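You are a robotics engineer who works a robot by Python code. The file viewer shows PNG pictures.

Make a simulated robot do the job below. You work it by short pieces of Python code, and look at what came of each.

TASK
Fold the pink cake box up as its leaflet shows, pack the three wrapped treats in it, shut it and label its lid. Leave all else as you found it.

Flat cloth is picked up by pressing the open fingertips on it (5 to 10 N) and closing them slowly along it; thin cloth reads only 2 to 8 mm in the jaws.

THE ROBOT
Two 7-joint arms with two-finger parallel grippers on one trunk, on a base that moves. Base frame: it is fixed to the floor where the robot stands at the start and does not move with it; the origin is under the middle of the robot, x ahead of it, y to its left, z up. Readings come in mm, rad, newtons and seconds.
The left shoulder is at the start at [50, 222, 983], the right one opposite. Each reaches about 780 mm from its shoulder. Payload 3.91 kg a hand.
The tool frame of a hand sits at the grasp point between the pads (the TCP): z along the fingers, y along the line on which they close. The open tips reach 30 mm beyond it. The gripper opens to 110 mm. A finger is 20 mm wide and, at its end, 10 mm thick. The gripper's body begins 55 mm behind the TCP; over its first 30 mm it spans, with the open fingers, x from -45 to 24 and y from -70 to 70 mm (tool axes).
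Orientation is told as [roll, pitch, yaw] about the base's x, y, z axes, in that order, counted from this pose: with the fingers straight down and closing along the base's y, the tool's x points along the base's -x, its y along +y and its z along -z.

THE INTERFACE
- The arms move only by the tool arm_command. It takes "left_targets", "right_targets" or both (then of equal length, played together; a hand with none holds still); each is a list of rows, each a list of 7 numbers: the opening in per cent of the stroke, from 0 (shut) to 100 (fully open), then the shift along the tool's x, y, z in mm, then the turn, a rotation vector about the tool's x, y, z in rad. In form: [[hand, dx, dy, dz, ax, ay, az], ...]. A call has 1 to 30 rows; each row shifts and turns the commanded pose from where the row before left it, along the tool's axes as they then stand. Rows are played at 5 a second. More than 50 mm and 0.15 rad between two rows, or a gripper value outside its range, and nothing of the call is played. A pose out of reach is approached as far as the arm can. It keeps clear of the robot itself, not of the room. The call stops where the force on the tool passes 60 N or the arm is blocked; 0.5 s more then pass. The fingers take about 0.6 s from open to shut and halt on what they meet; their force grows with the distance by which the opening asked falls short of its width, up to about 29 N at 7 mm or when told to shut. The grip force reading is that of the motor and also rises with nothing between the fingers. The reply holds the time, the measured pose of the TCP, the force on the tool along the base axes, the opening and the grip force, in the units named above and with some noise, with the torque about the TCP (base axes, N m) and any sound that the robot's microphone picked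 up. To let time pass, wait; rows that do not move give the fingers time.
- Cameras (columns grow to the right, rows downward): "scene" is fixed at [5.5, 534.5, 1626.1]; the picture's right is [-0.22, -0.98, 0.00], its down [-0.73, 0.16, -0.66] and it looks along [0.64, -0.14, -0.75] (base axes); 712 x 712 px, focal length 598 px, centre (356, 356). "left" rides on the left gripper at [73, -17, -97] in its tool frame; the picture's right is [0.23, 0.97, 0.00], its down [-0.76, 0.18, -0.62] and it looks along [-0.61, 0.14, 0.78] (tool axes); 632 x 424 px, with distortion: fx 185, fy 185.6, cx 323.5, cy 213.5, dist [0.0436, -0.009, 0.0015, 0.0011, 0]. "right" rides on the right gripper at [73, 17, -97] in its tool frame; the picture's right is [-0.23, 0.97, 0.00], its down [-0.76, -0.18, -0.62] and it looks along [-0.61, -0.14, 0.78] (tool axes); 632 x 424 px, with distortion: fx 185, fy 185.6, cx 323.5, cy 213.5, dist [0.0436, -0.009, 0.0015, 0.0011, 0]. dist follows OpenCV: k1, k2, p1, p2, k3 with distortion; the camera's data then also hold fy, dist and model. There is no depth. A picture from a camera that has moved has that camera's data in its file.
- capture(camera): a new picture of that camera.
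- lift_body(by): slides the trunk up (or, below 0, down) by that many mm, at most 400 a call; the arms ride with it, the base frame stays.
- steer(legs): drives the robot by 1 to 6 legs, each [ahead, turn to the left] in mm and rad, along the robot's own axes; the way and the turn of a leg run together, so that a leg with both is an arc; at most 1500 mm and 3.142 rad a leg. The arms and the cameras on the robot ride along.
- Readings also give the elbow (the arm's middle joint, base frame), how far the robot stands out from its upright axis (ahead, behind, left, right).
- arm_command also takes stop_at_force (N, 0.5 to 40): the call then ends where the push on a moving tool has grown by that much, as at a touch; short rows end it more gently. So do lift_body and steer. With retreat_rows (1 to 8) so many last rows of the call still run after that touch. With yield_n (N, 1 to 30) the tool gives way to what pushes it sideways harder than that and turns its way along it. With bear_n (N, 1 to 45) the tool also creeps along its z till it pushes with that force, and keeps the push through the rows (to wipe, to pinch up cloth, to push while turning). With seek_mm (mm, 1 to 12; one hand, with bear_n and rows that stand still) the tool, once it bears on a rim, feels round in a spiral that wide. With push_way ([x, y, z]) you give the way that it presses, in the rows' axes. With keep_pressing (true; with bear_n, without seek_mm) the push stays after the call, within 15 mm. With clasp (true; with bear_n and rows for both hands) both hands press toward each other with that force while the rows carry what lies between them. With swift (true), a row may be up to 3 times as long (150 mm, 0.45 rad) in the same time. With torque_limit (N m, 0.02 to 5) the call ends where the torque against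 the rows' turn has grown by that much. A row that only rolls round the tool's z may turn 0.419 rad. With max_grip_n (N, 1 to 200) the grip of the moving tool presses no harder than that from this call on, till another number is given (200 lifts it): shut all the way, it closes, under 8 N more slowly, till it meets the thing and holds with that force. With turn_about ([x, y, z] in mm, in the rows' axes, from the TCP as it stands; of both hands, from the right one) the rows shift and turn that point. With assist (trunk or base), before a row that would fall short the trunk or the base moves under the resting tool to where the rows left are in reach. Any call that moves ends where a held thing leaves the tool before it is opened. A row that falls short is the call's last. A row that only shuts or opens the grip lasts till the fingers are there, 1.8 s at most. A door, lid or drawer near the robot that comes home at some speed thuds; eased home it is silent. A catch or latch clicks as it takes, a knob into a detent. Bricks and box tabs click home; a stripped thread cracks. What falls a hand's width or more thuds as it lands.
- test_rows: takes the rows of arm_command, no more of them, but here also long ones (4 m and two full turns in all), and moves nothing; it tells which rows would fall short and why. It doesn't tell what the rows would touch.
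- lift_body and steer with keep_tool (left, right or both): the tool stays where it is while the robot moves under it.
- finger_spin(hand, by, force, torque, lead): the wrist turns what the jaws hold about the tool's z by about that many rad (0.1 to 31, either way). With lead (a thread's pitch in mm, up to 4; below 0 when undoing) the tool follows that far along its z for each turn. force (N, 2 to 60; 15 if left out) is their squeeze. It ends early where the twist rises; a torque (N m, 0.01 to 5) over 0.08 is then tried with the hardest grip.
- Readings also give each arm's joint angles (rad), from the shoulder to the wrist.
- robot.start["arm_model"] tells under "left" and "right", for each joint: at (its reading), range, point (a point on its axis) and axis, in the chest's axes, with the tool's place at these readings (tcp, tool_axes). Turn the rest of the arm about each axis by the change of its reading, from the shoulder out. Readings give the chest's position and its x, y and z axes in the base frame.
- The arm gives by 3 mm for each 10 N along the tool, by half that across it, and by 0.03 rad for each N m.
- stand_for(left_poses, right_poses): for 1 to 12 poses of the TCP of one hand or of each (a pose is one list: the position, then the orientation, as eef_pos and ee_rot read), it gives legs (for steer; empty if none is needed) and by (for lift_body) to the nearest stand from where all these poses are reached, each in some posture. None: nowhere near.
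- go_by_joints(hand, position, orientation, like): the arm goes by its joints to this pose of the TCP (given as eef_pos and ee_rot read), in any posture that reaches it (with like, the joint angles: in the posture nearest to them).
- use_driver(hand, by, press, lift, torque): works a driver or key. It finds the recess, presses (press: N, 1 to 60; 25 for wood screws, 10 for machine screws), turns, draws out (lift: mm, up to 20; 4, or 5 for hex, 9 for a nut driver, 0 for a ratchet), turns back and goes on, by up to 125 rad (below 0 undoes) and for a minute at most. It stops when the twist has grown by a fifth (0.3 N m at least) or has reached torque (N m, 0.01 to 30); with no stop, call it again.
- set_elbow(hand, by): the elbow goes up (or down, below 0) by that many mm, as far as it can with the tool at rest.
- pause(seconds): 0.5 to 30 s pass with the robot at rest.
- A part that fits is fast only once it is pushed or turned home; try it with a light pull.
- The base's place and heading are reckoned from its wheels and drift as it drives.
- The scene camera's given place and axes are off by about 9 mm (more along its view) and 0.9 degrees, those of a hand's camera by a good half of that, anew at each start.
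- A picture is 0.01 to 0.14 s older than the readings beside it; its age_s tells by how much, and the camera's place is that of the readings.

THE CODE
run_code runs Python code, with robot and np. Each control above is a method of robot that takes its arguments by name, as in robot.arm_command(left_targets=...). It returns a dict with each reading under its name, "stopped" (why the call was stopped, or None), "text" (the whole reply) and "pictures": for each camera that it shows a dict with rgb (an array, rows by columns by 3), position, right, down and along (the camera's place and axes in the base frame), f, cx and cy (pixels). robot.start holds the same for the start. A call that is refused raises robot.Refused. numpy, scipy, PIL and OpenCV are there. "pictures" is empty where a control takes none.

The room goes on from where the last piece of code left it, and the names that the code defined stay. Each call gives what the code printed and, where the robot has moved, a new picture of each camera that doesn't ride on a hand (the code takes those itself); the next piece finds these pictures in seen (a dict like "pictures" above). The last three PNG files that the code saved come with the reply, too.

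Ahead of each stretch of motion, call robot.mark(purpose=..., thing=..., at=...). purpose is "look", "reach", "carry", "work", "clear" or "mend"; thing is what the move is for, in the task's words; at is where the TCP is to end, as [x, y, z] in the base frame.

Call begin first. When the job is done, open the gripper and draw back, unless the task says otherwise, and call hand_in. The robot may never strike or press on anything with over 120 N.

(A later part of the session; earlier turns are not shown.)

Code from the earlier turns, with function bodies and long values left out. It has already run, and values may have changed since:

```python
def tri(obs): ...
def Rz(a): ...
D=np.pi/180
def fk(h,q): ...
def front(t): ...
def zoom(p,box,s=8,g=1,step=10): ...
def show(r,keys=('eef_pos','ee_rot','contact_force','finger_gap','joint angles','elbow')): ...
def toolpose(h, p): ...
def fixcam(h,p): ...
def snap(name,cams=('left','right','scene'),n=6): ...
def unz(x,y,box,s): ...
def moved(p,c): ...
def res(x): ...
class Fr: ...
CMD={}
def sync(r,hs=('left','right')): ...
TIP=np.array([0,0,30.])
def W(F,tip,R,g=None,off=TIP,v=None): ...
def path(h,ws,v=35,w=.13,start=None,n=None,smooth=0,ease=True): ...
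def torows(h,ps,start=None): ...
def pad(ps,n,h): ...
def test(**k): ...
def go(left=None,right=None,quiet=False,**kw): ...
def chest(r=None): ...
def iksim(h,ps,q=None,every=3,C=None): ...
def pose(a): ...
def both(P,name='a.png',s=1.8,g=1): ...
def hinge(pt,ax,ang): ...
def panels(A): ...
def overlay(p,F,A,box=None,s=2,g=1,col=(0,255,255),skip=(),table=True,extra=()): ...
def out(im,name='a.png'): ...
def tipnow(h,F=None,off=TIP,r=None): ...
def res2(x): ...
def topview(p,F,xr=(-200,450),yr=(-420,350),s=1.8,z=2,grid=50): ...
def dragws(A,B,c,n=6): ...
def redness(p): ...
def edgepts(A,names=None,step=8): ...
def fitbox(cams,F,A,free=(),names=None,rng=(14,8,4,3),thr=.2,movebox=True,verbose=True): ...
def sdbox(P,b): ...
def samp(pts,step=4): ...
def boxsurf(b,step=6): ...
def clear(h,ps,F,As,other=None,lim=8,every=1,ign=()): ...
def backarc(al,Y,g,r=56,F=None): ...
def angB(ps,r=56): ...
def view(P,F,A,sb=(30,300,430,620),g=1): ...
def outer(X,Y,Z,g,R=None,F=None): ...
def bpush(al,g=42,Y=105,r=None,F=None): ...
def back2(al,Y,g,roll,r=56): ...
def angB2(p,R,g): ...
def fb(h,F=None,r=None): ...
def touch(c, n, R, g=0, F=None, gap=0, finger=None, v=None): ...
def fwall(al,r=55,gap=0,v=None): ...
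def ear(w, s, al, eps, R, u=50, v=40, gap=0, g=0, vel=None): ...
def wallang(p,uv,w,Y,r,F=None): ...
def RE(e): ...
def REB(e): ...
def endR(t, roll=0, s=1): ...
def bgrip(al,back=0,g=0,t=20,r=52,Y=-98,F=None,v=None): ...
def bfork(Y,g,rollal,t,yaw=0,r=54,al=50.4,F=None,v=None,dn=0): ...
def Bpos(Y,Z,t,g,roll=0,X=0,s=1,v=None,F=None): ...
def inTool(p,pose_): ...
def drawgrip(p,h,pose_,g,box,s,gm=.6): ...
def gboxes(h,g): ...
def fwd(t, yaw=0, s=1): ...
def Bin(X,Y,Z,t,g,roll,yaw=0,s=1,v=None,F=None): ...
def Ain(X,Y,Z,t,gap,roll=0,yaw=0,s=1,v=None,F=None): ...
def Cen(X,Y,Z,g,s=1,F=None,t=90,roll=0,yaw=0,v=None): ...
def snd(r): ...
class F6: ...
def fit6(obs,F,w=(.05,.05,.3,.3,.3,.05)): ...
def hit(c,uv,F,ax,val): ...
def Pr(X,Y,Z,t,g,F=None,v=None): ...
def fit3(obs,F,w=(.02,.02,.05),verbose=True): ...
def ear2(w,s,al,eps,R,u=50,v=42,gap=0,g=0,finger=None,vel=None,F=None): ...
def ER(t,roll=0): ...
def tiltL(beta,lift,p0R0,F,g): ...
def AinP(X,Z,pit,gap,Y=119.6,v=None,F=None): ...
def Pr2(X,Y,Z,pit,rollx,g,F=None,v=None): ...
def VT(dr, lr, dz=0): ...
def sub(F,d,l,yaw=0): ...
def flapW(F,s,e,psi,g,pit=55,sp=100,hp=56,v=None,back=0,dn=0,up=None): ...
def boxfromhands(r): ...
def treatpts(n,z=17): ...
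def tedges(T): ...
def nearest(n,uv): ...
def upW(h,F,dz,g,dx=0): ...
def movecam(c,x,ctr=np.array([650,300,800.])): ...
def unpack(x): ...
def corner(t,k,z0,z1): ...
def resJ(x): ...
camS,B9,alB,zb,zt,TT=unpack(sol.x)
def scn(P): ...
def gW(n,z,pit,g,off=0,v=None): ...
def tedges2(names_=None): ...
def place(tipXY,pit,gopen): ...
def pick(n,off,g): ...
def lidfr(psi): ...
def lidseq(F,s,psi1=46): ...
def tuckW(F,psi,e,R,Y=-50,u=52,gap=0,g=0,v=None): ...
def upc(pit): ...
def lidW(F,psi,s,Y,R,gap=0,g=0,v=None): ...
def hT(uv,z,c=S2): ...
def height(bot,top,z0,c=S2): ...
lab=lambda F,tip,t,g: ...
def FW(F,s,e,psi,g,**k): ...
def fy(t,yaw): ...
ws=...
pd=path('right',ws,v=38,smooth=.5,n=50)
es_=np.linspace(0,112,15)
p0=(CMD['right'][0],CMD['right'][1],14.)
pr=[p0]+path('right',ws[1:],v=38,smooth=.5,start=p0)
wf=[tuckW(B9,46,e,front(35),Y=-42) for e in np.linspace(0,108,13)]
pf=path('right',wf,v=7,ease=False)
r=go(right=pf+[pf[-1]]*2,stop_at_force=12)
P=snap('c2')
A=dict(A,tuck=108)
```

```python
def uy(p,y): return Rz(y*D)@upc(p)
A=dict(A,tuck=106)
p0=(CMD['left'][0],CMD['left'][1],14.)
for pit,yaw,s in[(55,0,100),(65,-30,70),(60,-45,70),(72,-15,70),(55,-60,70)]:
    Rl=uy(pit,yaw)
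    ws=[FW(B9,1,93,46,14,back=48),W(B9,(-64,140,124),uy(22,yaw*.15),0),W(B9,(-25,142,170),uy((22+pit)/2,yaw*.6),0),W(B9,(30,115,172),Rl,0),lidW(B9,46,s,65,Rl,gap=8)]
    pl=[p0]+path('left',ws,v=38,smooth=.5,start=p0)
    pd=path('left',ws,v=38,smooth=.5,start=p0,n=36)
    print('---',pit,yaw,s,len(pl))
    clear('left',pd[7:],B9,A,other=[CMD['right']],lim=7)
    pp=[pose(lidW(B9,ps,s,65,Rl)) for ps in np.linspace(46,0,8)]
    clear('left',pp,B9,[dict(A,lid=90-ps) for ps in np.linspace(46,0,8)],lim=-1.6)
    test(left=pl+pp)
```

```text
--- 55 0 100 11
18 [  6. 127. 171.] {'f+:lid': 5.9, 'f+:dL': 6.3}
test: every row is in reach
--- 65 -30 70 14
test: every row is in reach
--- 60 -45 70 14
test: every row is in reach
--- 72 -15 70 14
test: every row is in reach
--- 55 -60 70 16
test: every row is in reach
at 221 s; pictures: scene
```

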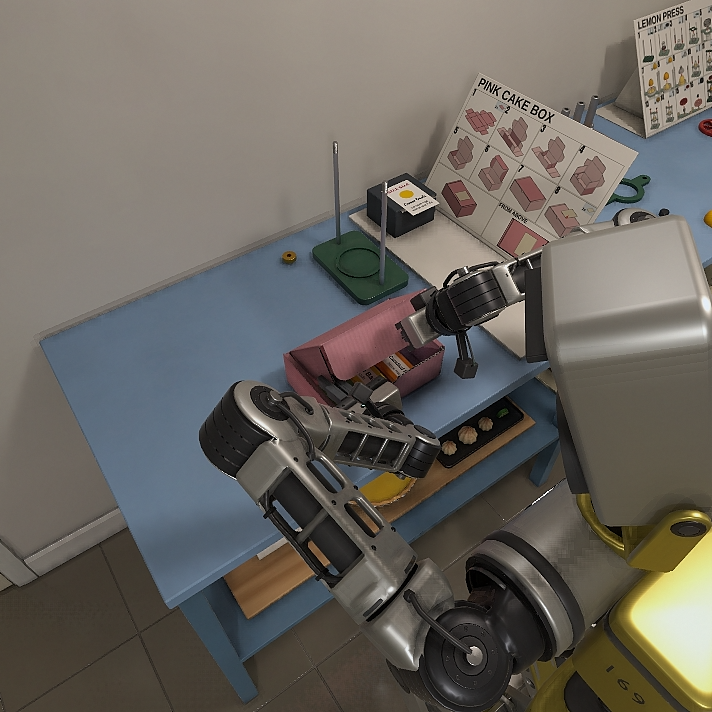

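```python
robot.mark(purpose='clear',thing='left dust flap of the pink cake box',at=[float(x) for x in p0[0]])
r=go(left=[p0]);print(snd(r),fb('left',B9),fb('right',B9))
P=snap('c3')
view(P,B9,A,sb=(260,240,500,440))
```

```text
t 221.4 stopped: None
  left eef_pos=[618.4, 437.0, 888.0] ee_rot=[0.295, 1.367, -2.375] contact_force=[-0.1, 0.3, 0.6] finger_gap=15.3 joint angles=[1.911, 0.211, -2.306, 2.161, -2.843, 1.682, 2.41] elbow=[403.3, 567.8, 1116.8]
  right eef_pos=[652.9, 298.0, 950.4] ee_rot=[0.0, -0.609, 0.411] contact_force=[-1.7, -1.3, 3.1] finger_gap=0.2 joint angles=[1.763, 0.543, -1.511, 2.047, 1.182, -1.593, 1.489] elbow=[636.1, -24.2, 1083.3]
   left joints allow a turn about the tool's z of [5.76, -0.524]
   robot x, y, heading [207.7, 183.0, 0.413]
   stands out [510.0, 293.0, 339.0, 416.0]
   chest position [206.9, 183.3, 1031.4]
   stops so far 1, the hardest at 62 N
   left measured-commanded [ 2.7 -0.4  1. ] 0.006
[] (array([0. , 0.3, 0.6]), array([-0.03,  0.  ,  0.04])) (array([-2.1, -0.5,  3.1]), array([ 0.  , -0.04,  0.  ]))
at 221 s; pictures: scene, a.png, b.png
```

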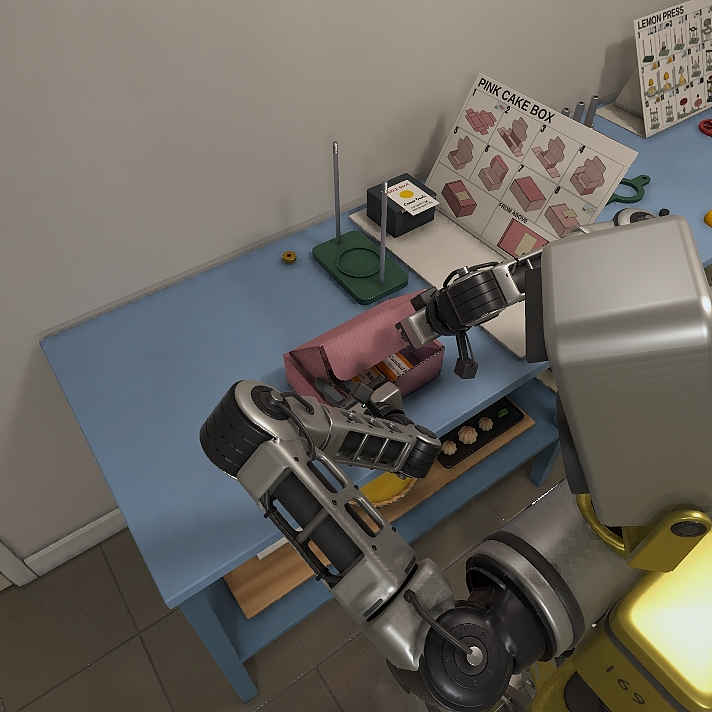

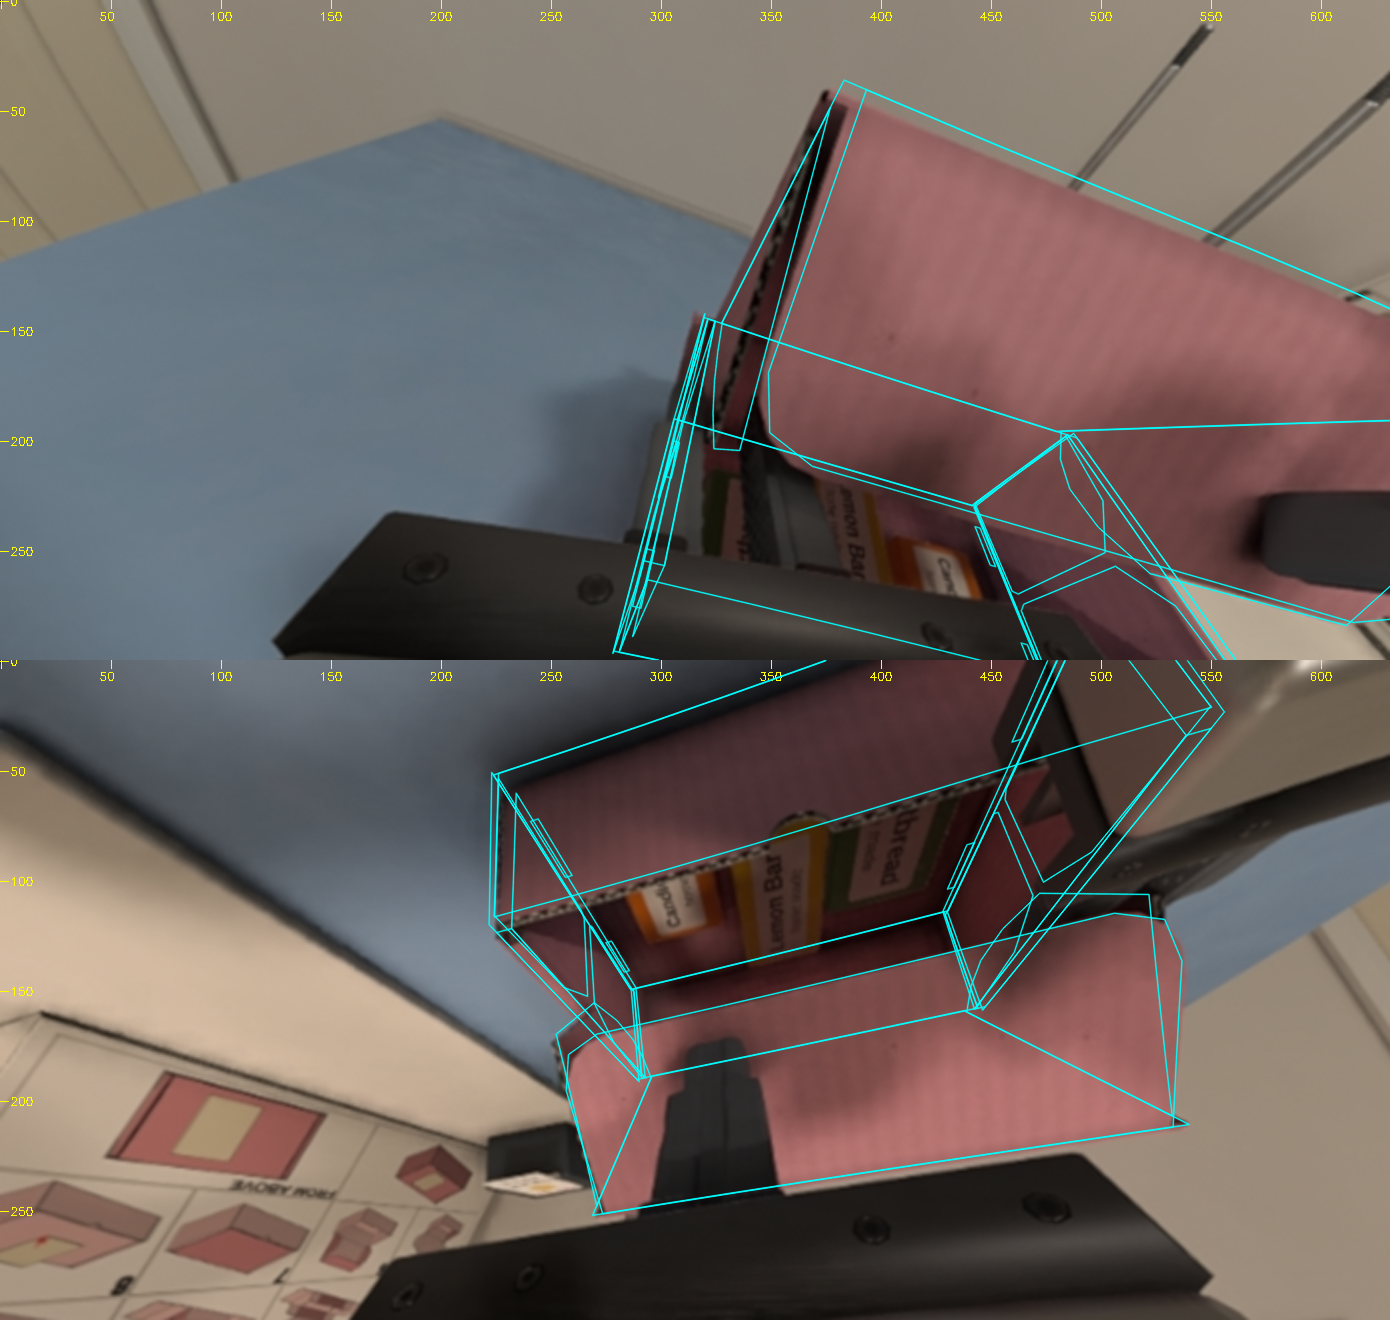

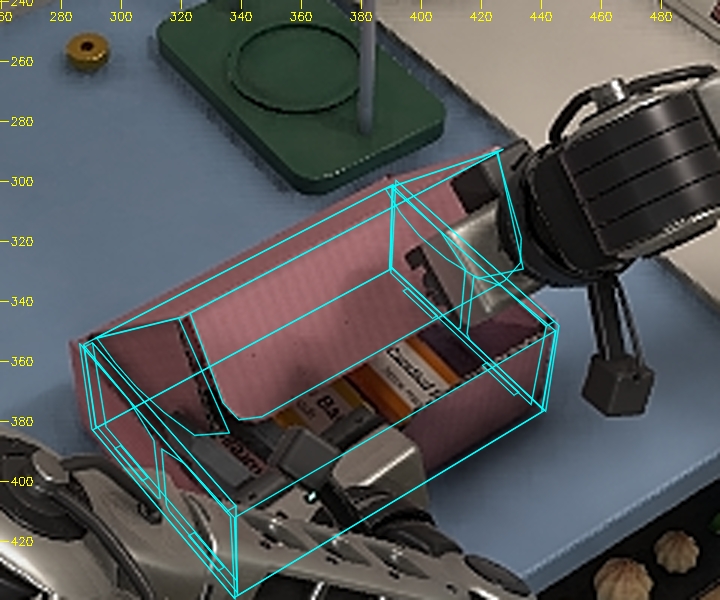

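```python
Rl=uy(65,-30)
w1=FW(B9,1,92,46,14,back=48);w1['tip']=w1['tip']+[0,0,-3]
ws=[w1,W(B9,(-66,140,120),uy(22,-5),0),W(B9,(-25,143,170),uy(43,-18),0),W(B9,(30,115,174),Rl,0),lidW(B9,46,75,60,Rl,gap=7)]
pl=path('left',ws,v=38,smooth=.5)
pd=path('left',ws,v=38,smooth=.5,n=40)
clear('left',pd,B9,dict(A,dL=91),other=[CMD['right']],lim=5)
test(left=pl)
robot.mark(purpose='reach',thing='lid of the pink cake box',at=[float(x) for x in pl[-1][0]])
r=go(left=pl);print(snd(r),fb('left',B9),fb('right',B9))
P=snap('c4')
view(P,B9,dict(A,dL=91),sb=(260,240,500,440))
```

```text
0 [-28. 103. 101.] {'f+:tuck': 4.6, 'f-:dL': 3.7}
1 [-39. 103. 102.] {'f-:dL': 4.7}
test: every row is in reach
t 224.6 stopped: None
  left eef_pos=[703.3, 436.5, 955.7] ee_rot=[-0.003, 0.439, 3.028] contact_force=[0.0, 0.0, 0.7] finger_gap=0.1 joint angles=[2.077, 0.312, -2.019, 1.419, -1.258, 1.005, 0.503] elbow=[370.6, 575.0, 1163.0]
  right eef_pos=[652.3, 297.9, 948.4] ee_rot=[0.0, -0.609, 0.411] contact_force=[-1.8, 0.7, 3.0] finger_gap=0.2 joint angles=[1.756, 0.545, -1.515, 2.049, 1.173, -1.587, 1.489] elbow=[636.0, -23.8, 1083.8]
   left joints allow a turn about the tool's z of [3.491, -2.793]
   robot x, y, heading [207.7, 183.0, 0.413]
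   stands out [603.0, 293.0, 368.0, 416.0]
   chest position [206.1, 183.0, 1034.0]
   stops so far 1, the hardest at 62 N
   left measured-commanded [ 0.1 -0.7  1.5] 0.005
[] (array([0. , 0. , 0.7]), array([-0.04,  0.01, -0.01])) (array([-1.4,  1.4,  3. ]), array([ 0.01, -0.06,  0.03]))
at 225 s; pictures: scene, a.png, b.png
```

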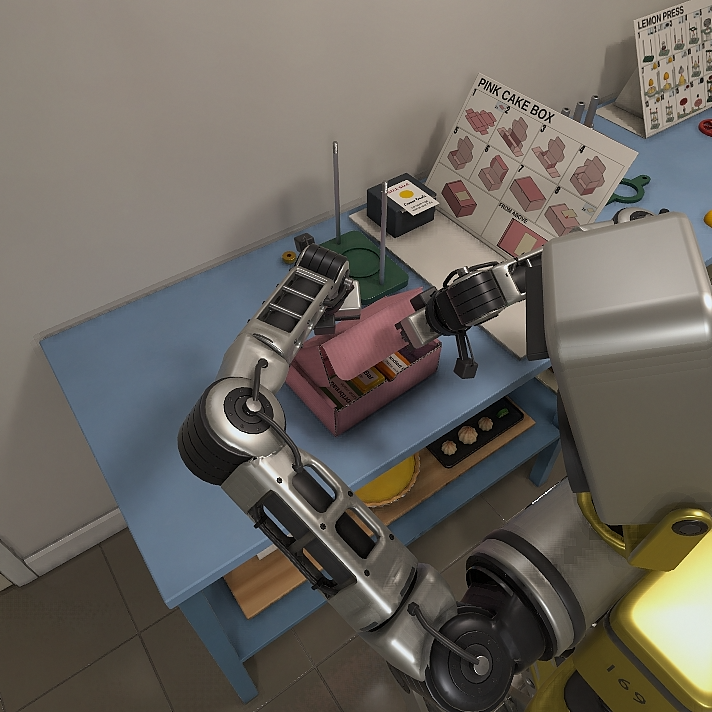

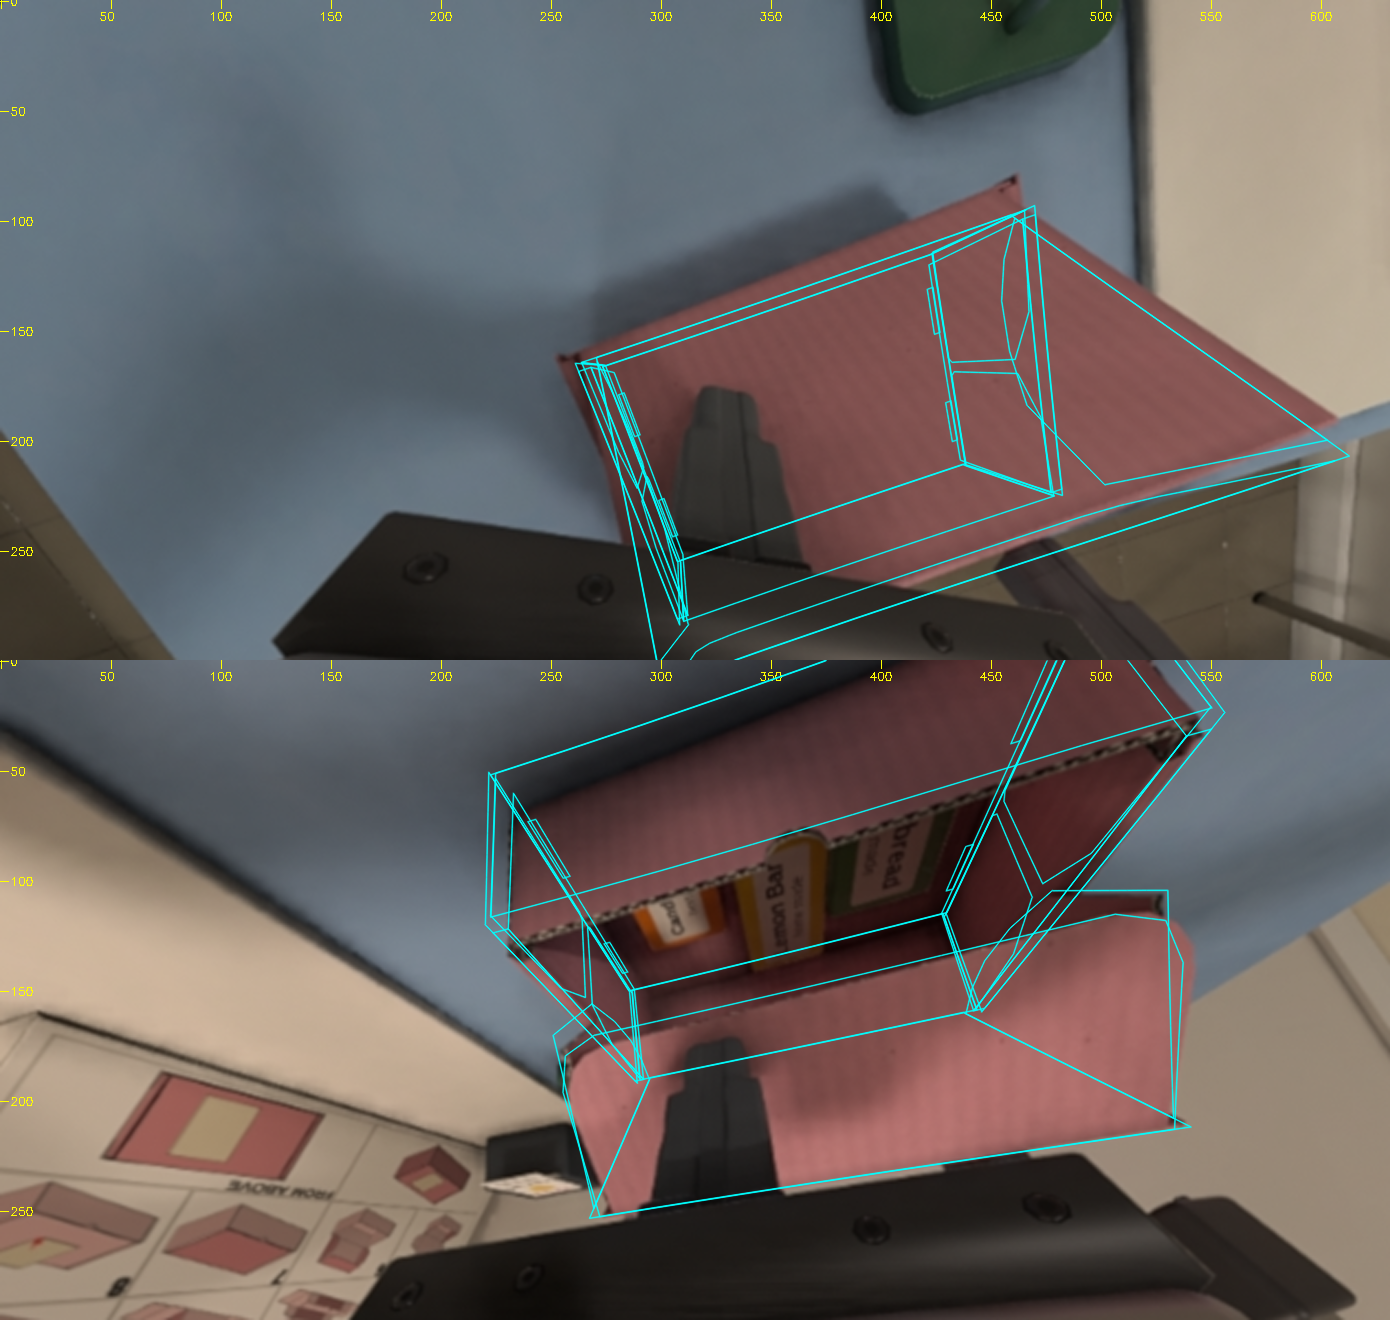

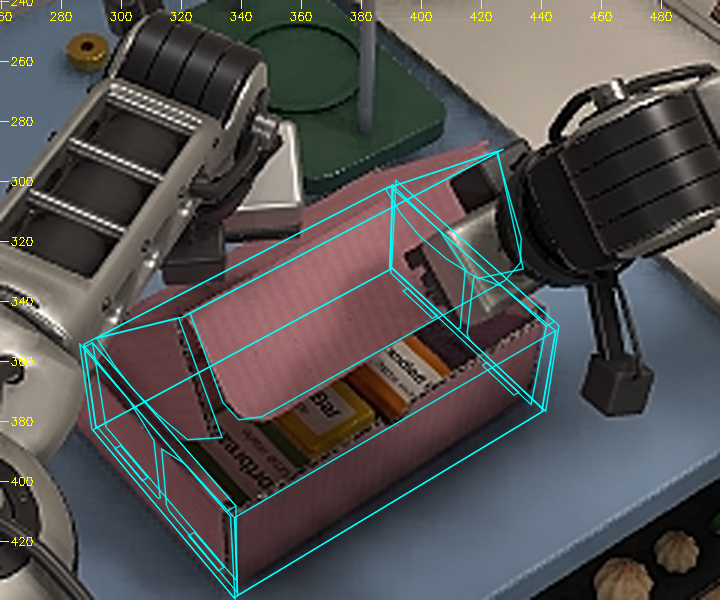

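```python
a=np.hstack([zoom(P['left'],(235,140,295,200),8,.7),zoom(P['left'],(435,60,495,120),8,.7),zoom(P['left'],(572,160,632,220),8,.7)])
b=np.hstack([zoom(P['right'],(205,50,265,110),8,.6),zoom(P['right'],(215,110,275,170),8,.6),zoom(P['right'],(505,5,565,65),8,.6)])
S=scn(P)
c=np.hstack([zoom(S,(310,385,370,445),8,.7),zoom(S,(400,325,460,385),8,.7),zoom(S,(375,270,435,330),8,.7)])
out(np.vstack([a,b,c]))
```

```text
at 225 s; pictures: a.png
```

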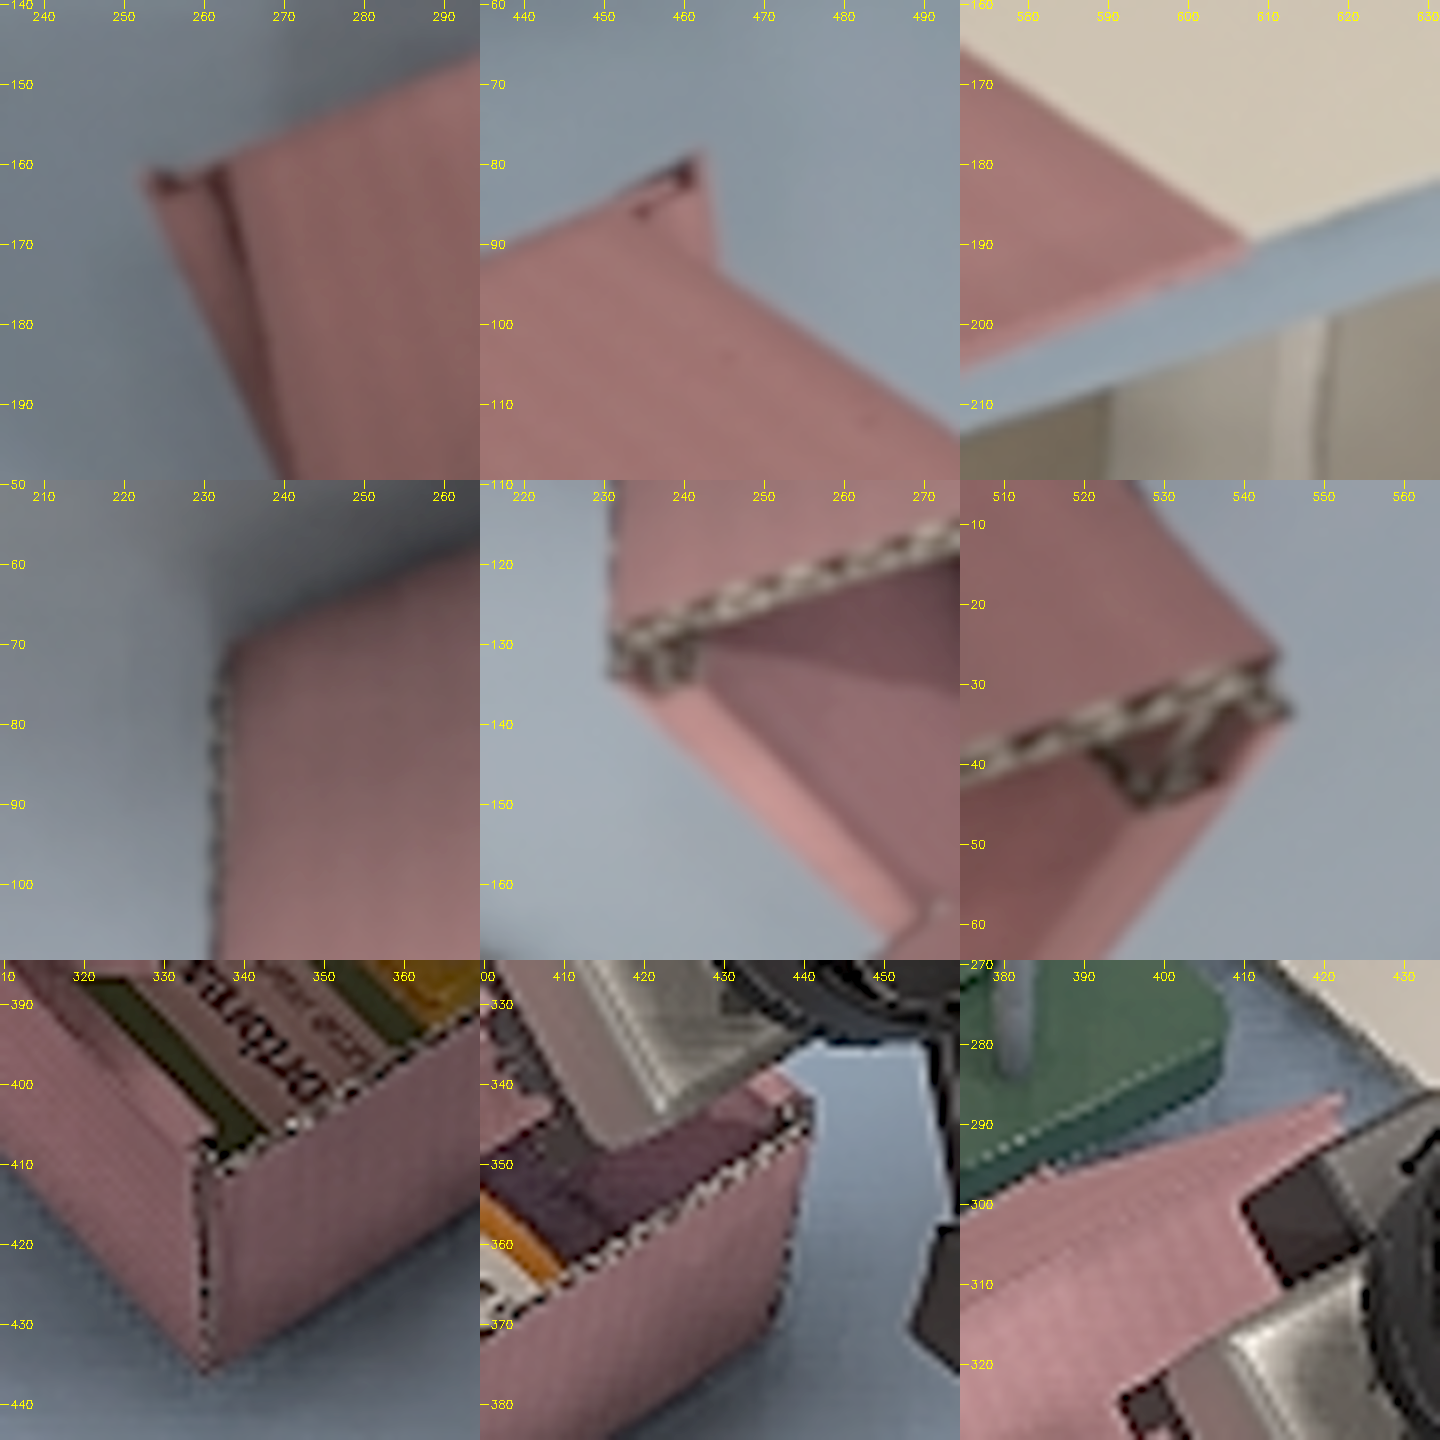

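```python
L,Rr=P['left'],P['right']
obs=[(L,(77,119,79),(252.2,160.5)),(L,(77,-119,79),(462,78.5)),(Rr,(-77,-119,79),(230.7,134)),(Rr,(-77,119,79),(546,33.5)),(Rr,(-77,-116,0),(233,70)),
 (S,(-77,119,0),(335,436.3)),(S,(-77,119,79),(333.8,409)),(S,(-77,-119,79),(441,342)),(S,(-77,-119,0),(436,371.5))]
B10=fit3(obs,B9)
print('lid corner',np.round(B10.inv(tri([(L,608,190.5),(S,422.3,286.7)])[0] if isinstance(tri([(L,608,190.5),(S,422.3,286.7)]),tuple) else tri([(L,608,190.5),(S,422.3,286.7)])),1))
print('right tip',np.round(tipnow('right',B10),1),'left tip',np.round(tipnow('left',B10),1))
for e in (96,100,104): print(e,np.round(B10.inv(tuckW(B10,45,e,front(35),Y=-48)['tip']),1))
view(P,B10,dict(A,lid=45,tuck=100,dL=91,dR=91),sb=(260,240,500,440))
```

```text
[11.72  2.12  2.58] [-0.5  0.6  2.7 -2.3 -0.3  0.7  1.8  0.9  0.3 -1.2  0.3  0.9 -0.2  0.5 -0.2 -0.4  0.7 -1.1]
lid corner [ -30.9 -106.3  183.4]
right tip [-70.  -40.2 142.4] left tip [ 30.3  56.  147.1]
96 [-63.8 -48.  144.6]
100 [-61.6 -48.  142.5]
104 [-59.3 -48.  140.6]
at 225 s; pictures: a.png, b.png
```

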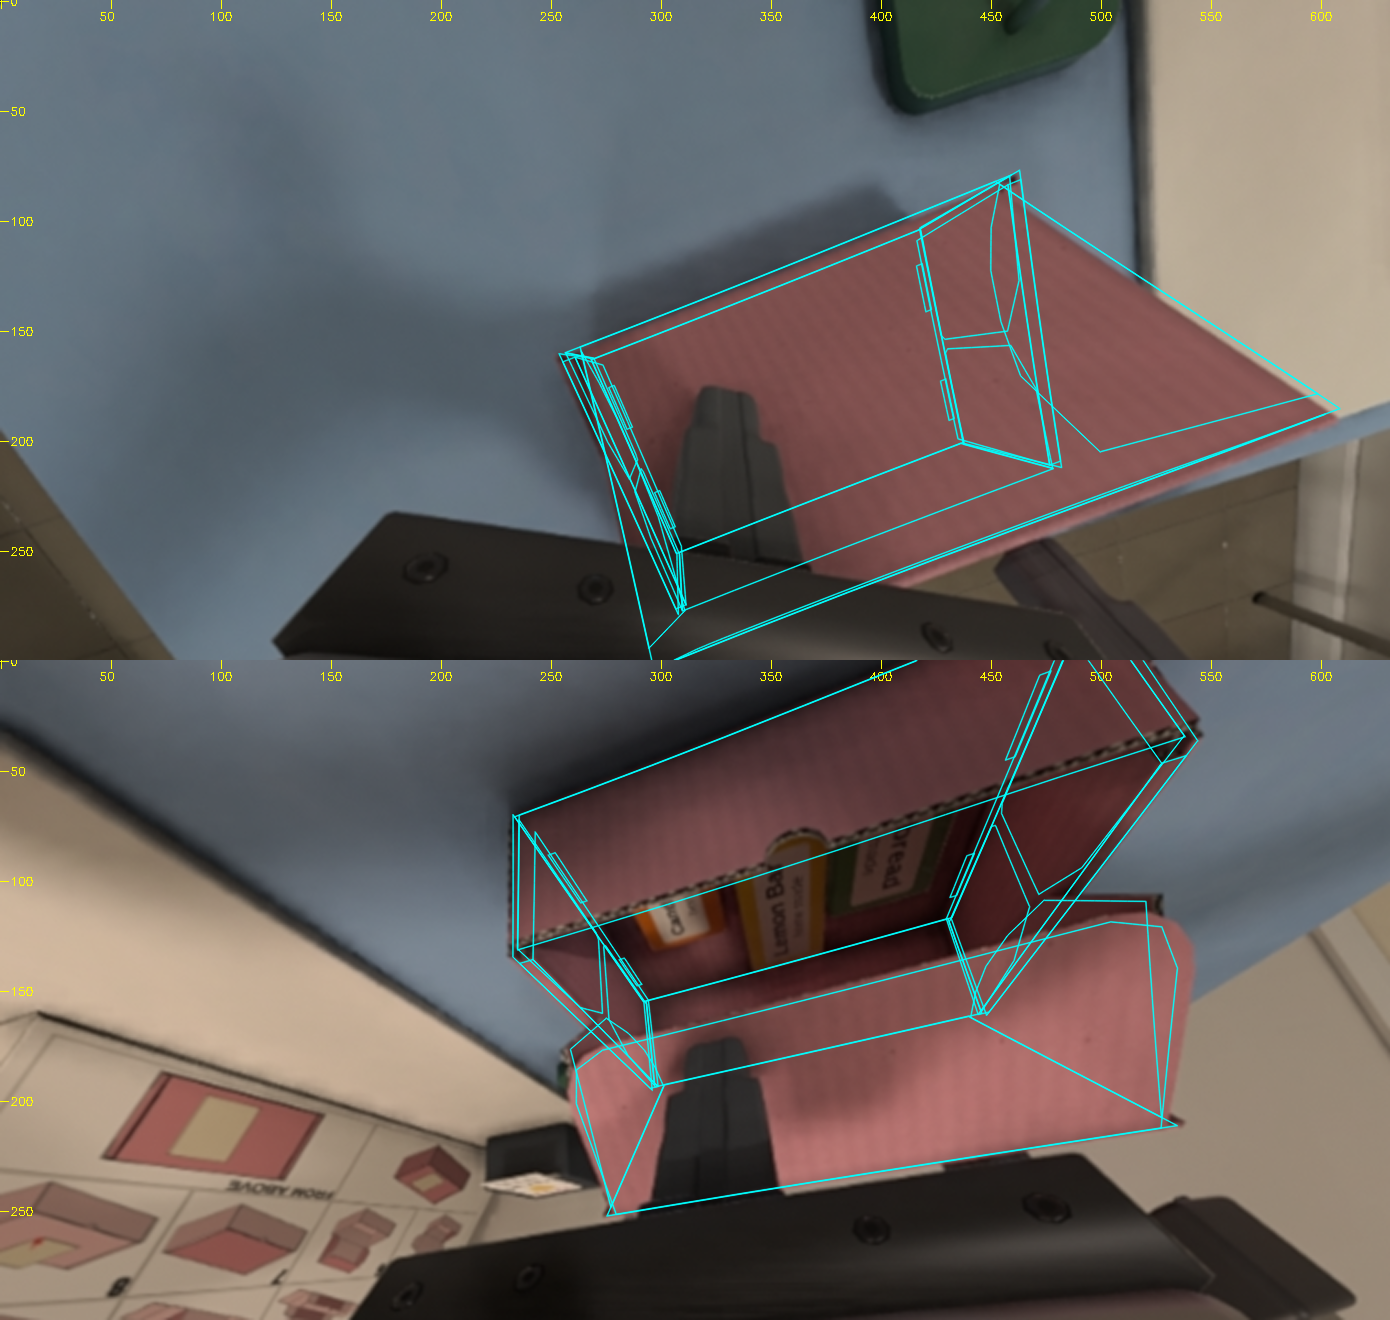

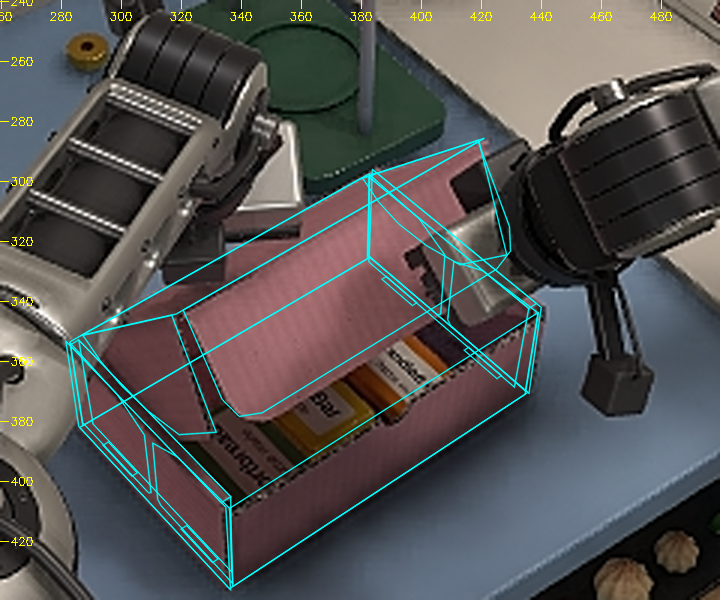

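```python
B10=Fr(B10.p((-.6,0,0)),B10.th)
Rf=B10.R.T@CMD['right'][1];Rl=B10.R.T@CMD['left'][1]
st=[(44,95),(41,97),(38,100),(35,104),(32,107),(30.5,108)]
wl=[lidW(B10,ps,58,32,Rl) for ps,e in st]
wr=[tuckW(B10,ps,e,Rf,Y=-40,u=54) for ps,e in st]
print([np.round(B10.inv(w['tip']),1) for w in wr]);print([np.round(B10.inv(w['tip']),1) for w in wl])
print(np.round(B10.inv(CMD['right'][0]+CMD['right'][1]@TIP),1),np.round(B10.inv(CMD['left'][0]+CMD['left'][1]@TIP),1))
As=[dict(A,lid=90-ps,tuck=e,dL=91,dR=91) for ps,e in st]
pl=[pose(w) for w in wl];pr=[pose(w) for w in wr]
clear('left',pl,B10,As,other=pr,lim=14)
clear('right',pr,B10,As,lim=14)
test(left=pl,right=pr)
```

```text
[array([-67.1, -40. , 141.4]), array([-69.5, -40. , 133. ]), array([-70.7, -40. , 124.1]), array([-70.7, -40. , 114.8]), array([-70.6, -40. , 106.1]), array([-70.8, -40. , 102. ])]
[array([ 44.5,  32. , 127.3]), array([ 41.7,  32. , 125.3]), array([ 39. ,  32. , 123.1]), array([ 36.4,  32. , 120.7]), array([ 34. ,  32. , 118.1]), array([ 32.8,  32. , 116.8])]
[-68.6 -41.  141.1] [ 31.   56.6 145.6]
0 [ 44.  32. 127.] {'f+:lid': 0.4, 'f-:lid': 3.6, 'rail:lid': 11.7, 'rail:tuck': 11.7, 'bump:lid': 5.5, 'bump:tuck': 5.5}
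1 [ 42.  32. 125.] {'f+:lid': 0.4, 'f-:lid': 3.4, 'bump:lid': 9.3, 'bump:tuck': 9.3}
2 [ 39.  32. 123.] {'f+:lid': 0.3, 'f-:lid': 3.1, 'bump:lid': 13.4, 'bump:tuck': 13.4}
3 [ 36.  32. 121.] {'f+:lid': 0.3, 'f-:lid': 2.9}
4 [ 34.  32. 118.] {'f+:lid': 0.2, 'f-:lid': 2.7}
5 [ 33.  32. 117.] {'f+:lid': 0.2, 'f-:lid': 2.5}
0 [-67. -40. 141.] {'f+:tuck': -0.2, 'f-:tuck': 0.1}
1 [-69. -40. 133.] {'f+:tuck': -0.1, 'f-:tuck': 0.1}
2 [-71. -40. 124.] {'f+:tuck': -0.2, 'f-:tuck': 0.1}
3 [-71. -40. 115.] {'f+:tuck': -0.0, 'f-:tuck': 0.4}
4 [-71. -40. 106.] {'f+:tuck': -0.1, 'f-:tuck': 0.3}
5 [-71. -40. 102.] {'f+:tuck': -0.1, 'f-:tuck': 0.3}
test: every row is in reach
at 225 s; pictures: scene
```

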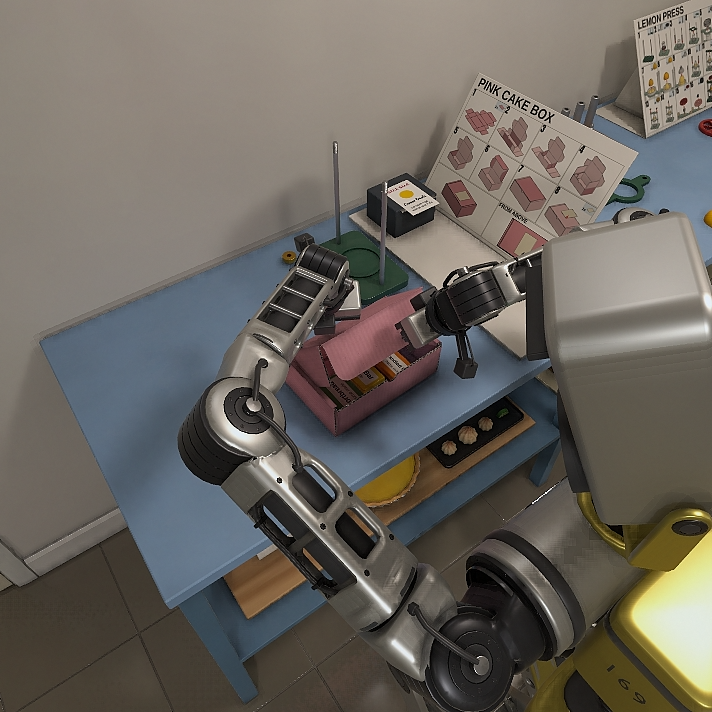

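```python
wl=[lidW(B10,ps,58,32,Rl,gap=(-1 if i==0 else -3)) for i,(ps,e) in enumerate(st)]
pl0=path('left',[lidW(B10,44,60,36,Rl,gap=3),wl[0]],n=4)
pl=pl0+path('left',wl[1:],n=9,start=pl0[-1],ease=False)
pr=[CMD['right']]*4+path('right',wr[1:],n=9,ease=False)
robot.mark(purpose='work',thing='lid and tuck flap of the pink cake box',at=[float(x) for x in pl[-1][0]])
r=go(left=pl,right=pr,stop_at_force=20);print(snd(r),fb('left',B10),fb('right',B10))
P=snap('c5')
A=dict(A,lid=90-30.5,tuck=108,dL=91,dR=91)
view(P,B10,A,sb=(260,240,500,440))
```

```text
t 228.3 stopped: None
  left eef_pos=[716.2, 416.1, 923.4] ee_rot=[-0.006, 0.444, 3.028] contact_force=[3.2, 1.8, 1.7] finger_gap=0.1 joint angles=[2.037, 0.232, -2.063, 1.389, -1.281, 0.934, 0.559] elbow=[387.9, 560.0, 1152.1]
  right eef_pos=[650.4, 297.9, 907.8] ee_rot=[0.0, -0.605, 0.413] contact_force=[-3.7, -1.3, 1.0] finger_gap=0.2 joint angles=[1.679, 0.546, -1.571, 2.077, 1.073, -1.553, 1.536] elbow=[638.2, -20.0, 1058.6]
   left joints allow a turn about the tool's z of [3.491, -2.793]
   right joints allow a turn about the tool's z of [1.745, -4.712]
   robot x, y, heading [207.8, 183.0, 0.413]
   stands out [605.0, 293.0, 345.0, 415.0]
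   chest position [207.3, 182.8, 1033.1]
   stops so far 1, the hardest at 62 N
   left measured-commanded [2.  0.9 0.6] 0.01
   right measured-commanded [-0.5  0.4 -0.1] 0.007
[] (array([3.7, 0.2, 1.7]), array([-0.04, -0.13,  0.02])) (array([-3.9,  0.5,  1. ]), array([0.02, 0.01, 0.02]))
at 228 s; pictures: scene, a.png, b.png
```

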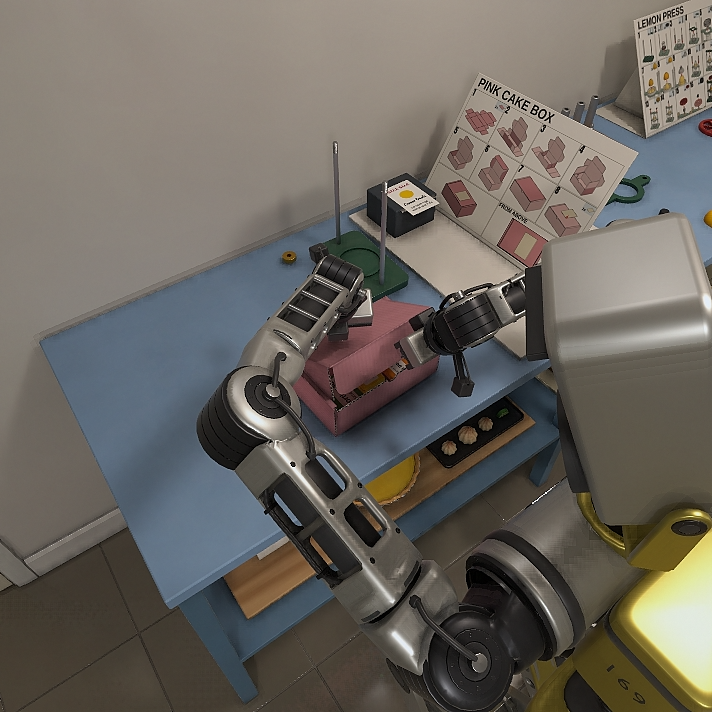

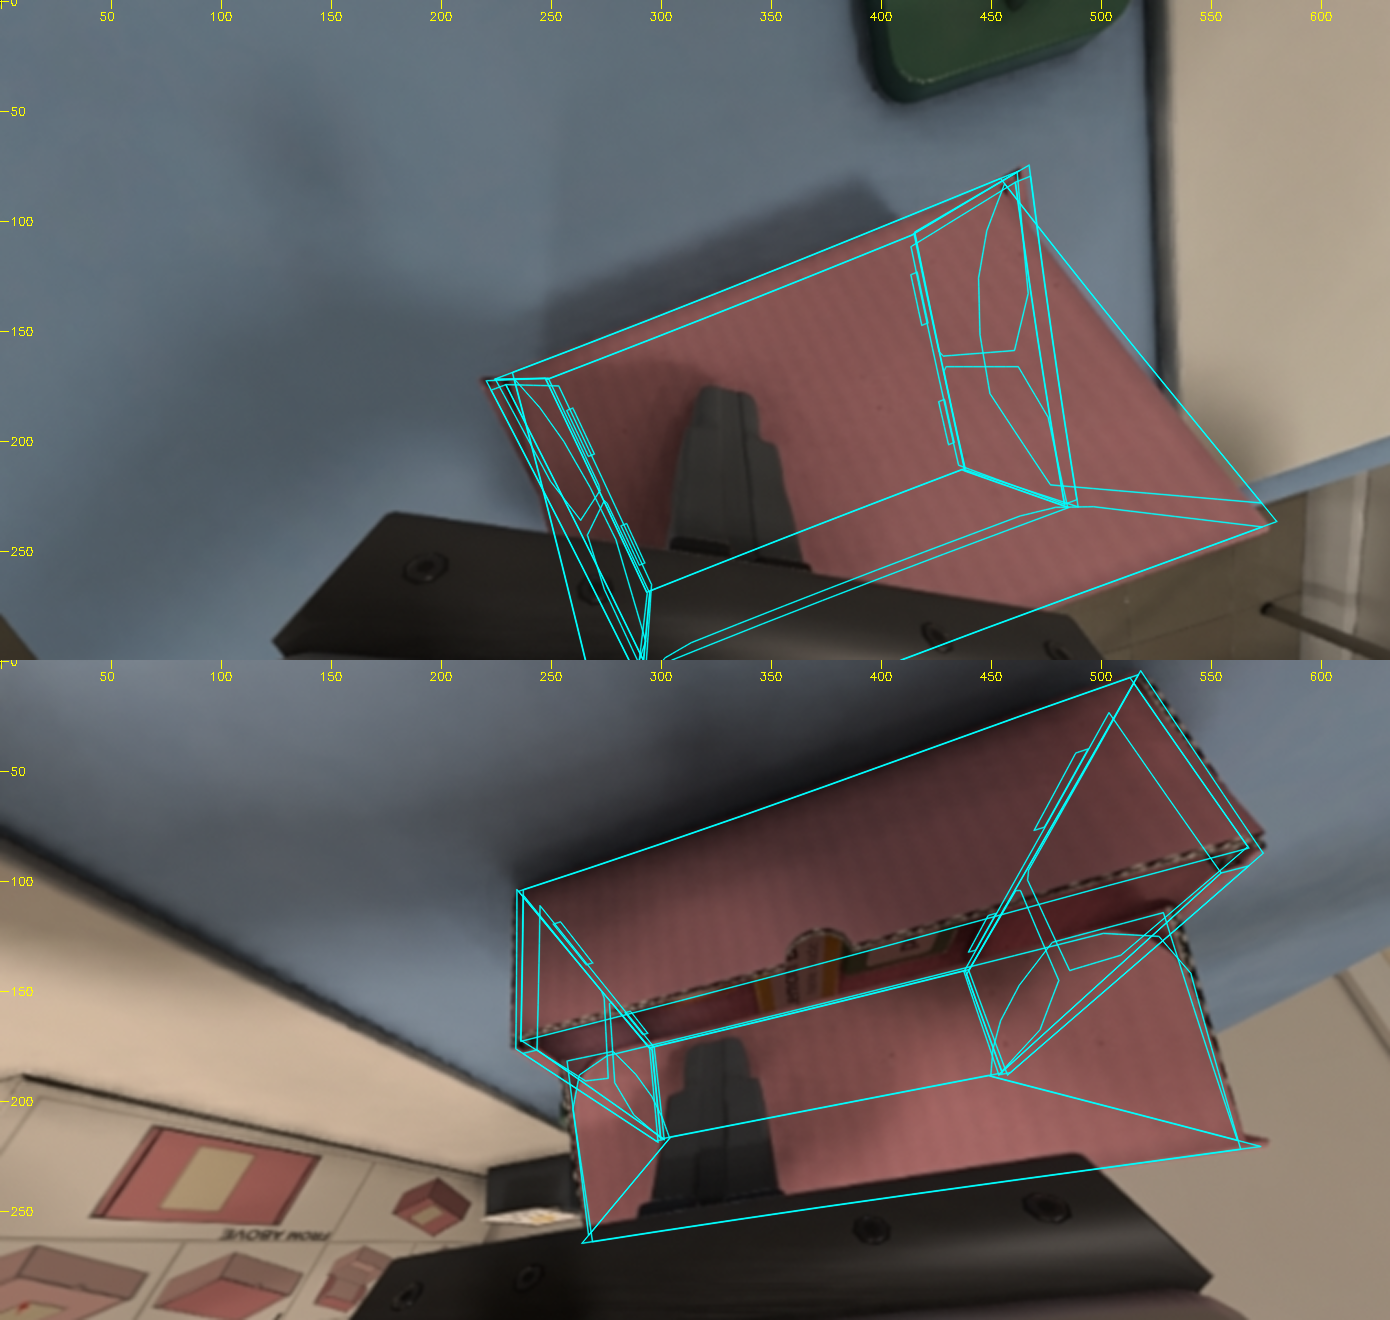

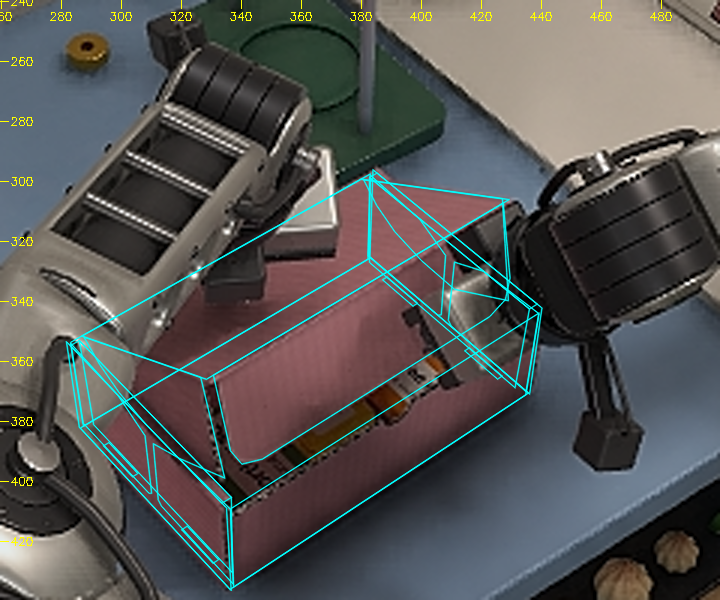

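```python
st=[(27,108,51),(24,107,46),(20.5,104.5,39)]
wl=[lidW(B10,ps,58,32,Rl,gap=-2.5) for ps,e,u in st]
wr=[tuckW(B10,ps,e,Rf,Y=-40,u=u) for ps,e,u in st]
print([np.round(B10.inv(w['tip']),1) for w in wr])
pl=path('left',wl,n=5,ease=False);pr=path('right',wr,n=5,ease=False)
r=go(left=pl,right=pr,stop_at_force=12);print(snd(r),fb('left',B10),fb('right',B10))
P=snap('c6')
A=dict(A,lid=90-20.5,tuck=104.5)
out(np.vstack([zoom(P['right'],(180,60,620,300),3,.75,20),zoom(scn(P),(260,280,480,440),6,.8,20)]))
```

```text
[array([-72. , -40. ,  95.9]), array([-73.2, -40. ,  93.3]), array([-75.3, -40. ,  91.7])]
t 229.7 stopped: None
  left eef_pos=[712.2, 414.5, 914.0] ee_rot=[-0.007, 0.446, 3.029] contact_force=[3.0, 3.3, 3.9] finger_gap=0.1 joint angles=[2.035, 0.236, -2.077, 1.424, -1.307, 0.909, 0.593] elbow=[384.7, 562.0, 1156.5]
  right eef_pos=[645.3, 294.9, 897.1] ee_rot=[-0.003, -0.604, 0.414] contact_force=[-3.9, -0.7, 0.8] finger_gap=0.2 joint angles=[1.656, 0.548, -1.587, 2.1, 1.045, -1.55, 1.559] elbow=[636.8, -22.3, 1053.7]
   left joints allow a turn about the tool's z of [3.491, -2.618]
   right joints allow a turn about the tool's z of [1.745, -4.887]
   robot x, y, heading [207.7, 183.0, 0.413]
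   stands out [600.0, 293.0, 346.0, 416.0]
   chest position [207.2, 182.9, 1033.2]
   stops so far 1, the hardest at 62 N
   left measured-commanded [3.4 1.9 0.9] 0.013
   right measured-commanded [-1.5 -0.7 -0.5] 0.008
[] (array([4.1, 1.7, 3.9]), array([ 0.01, -0.13,  0.01])) (array([-3.8,  1.1,  0.8]), array([-0.02,  0.04, -0.02]))
at 230 s; pictures: scene, a.png
```

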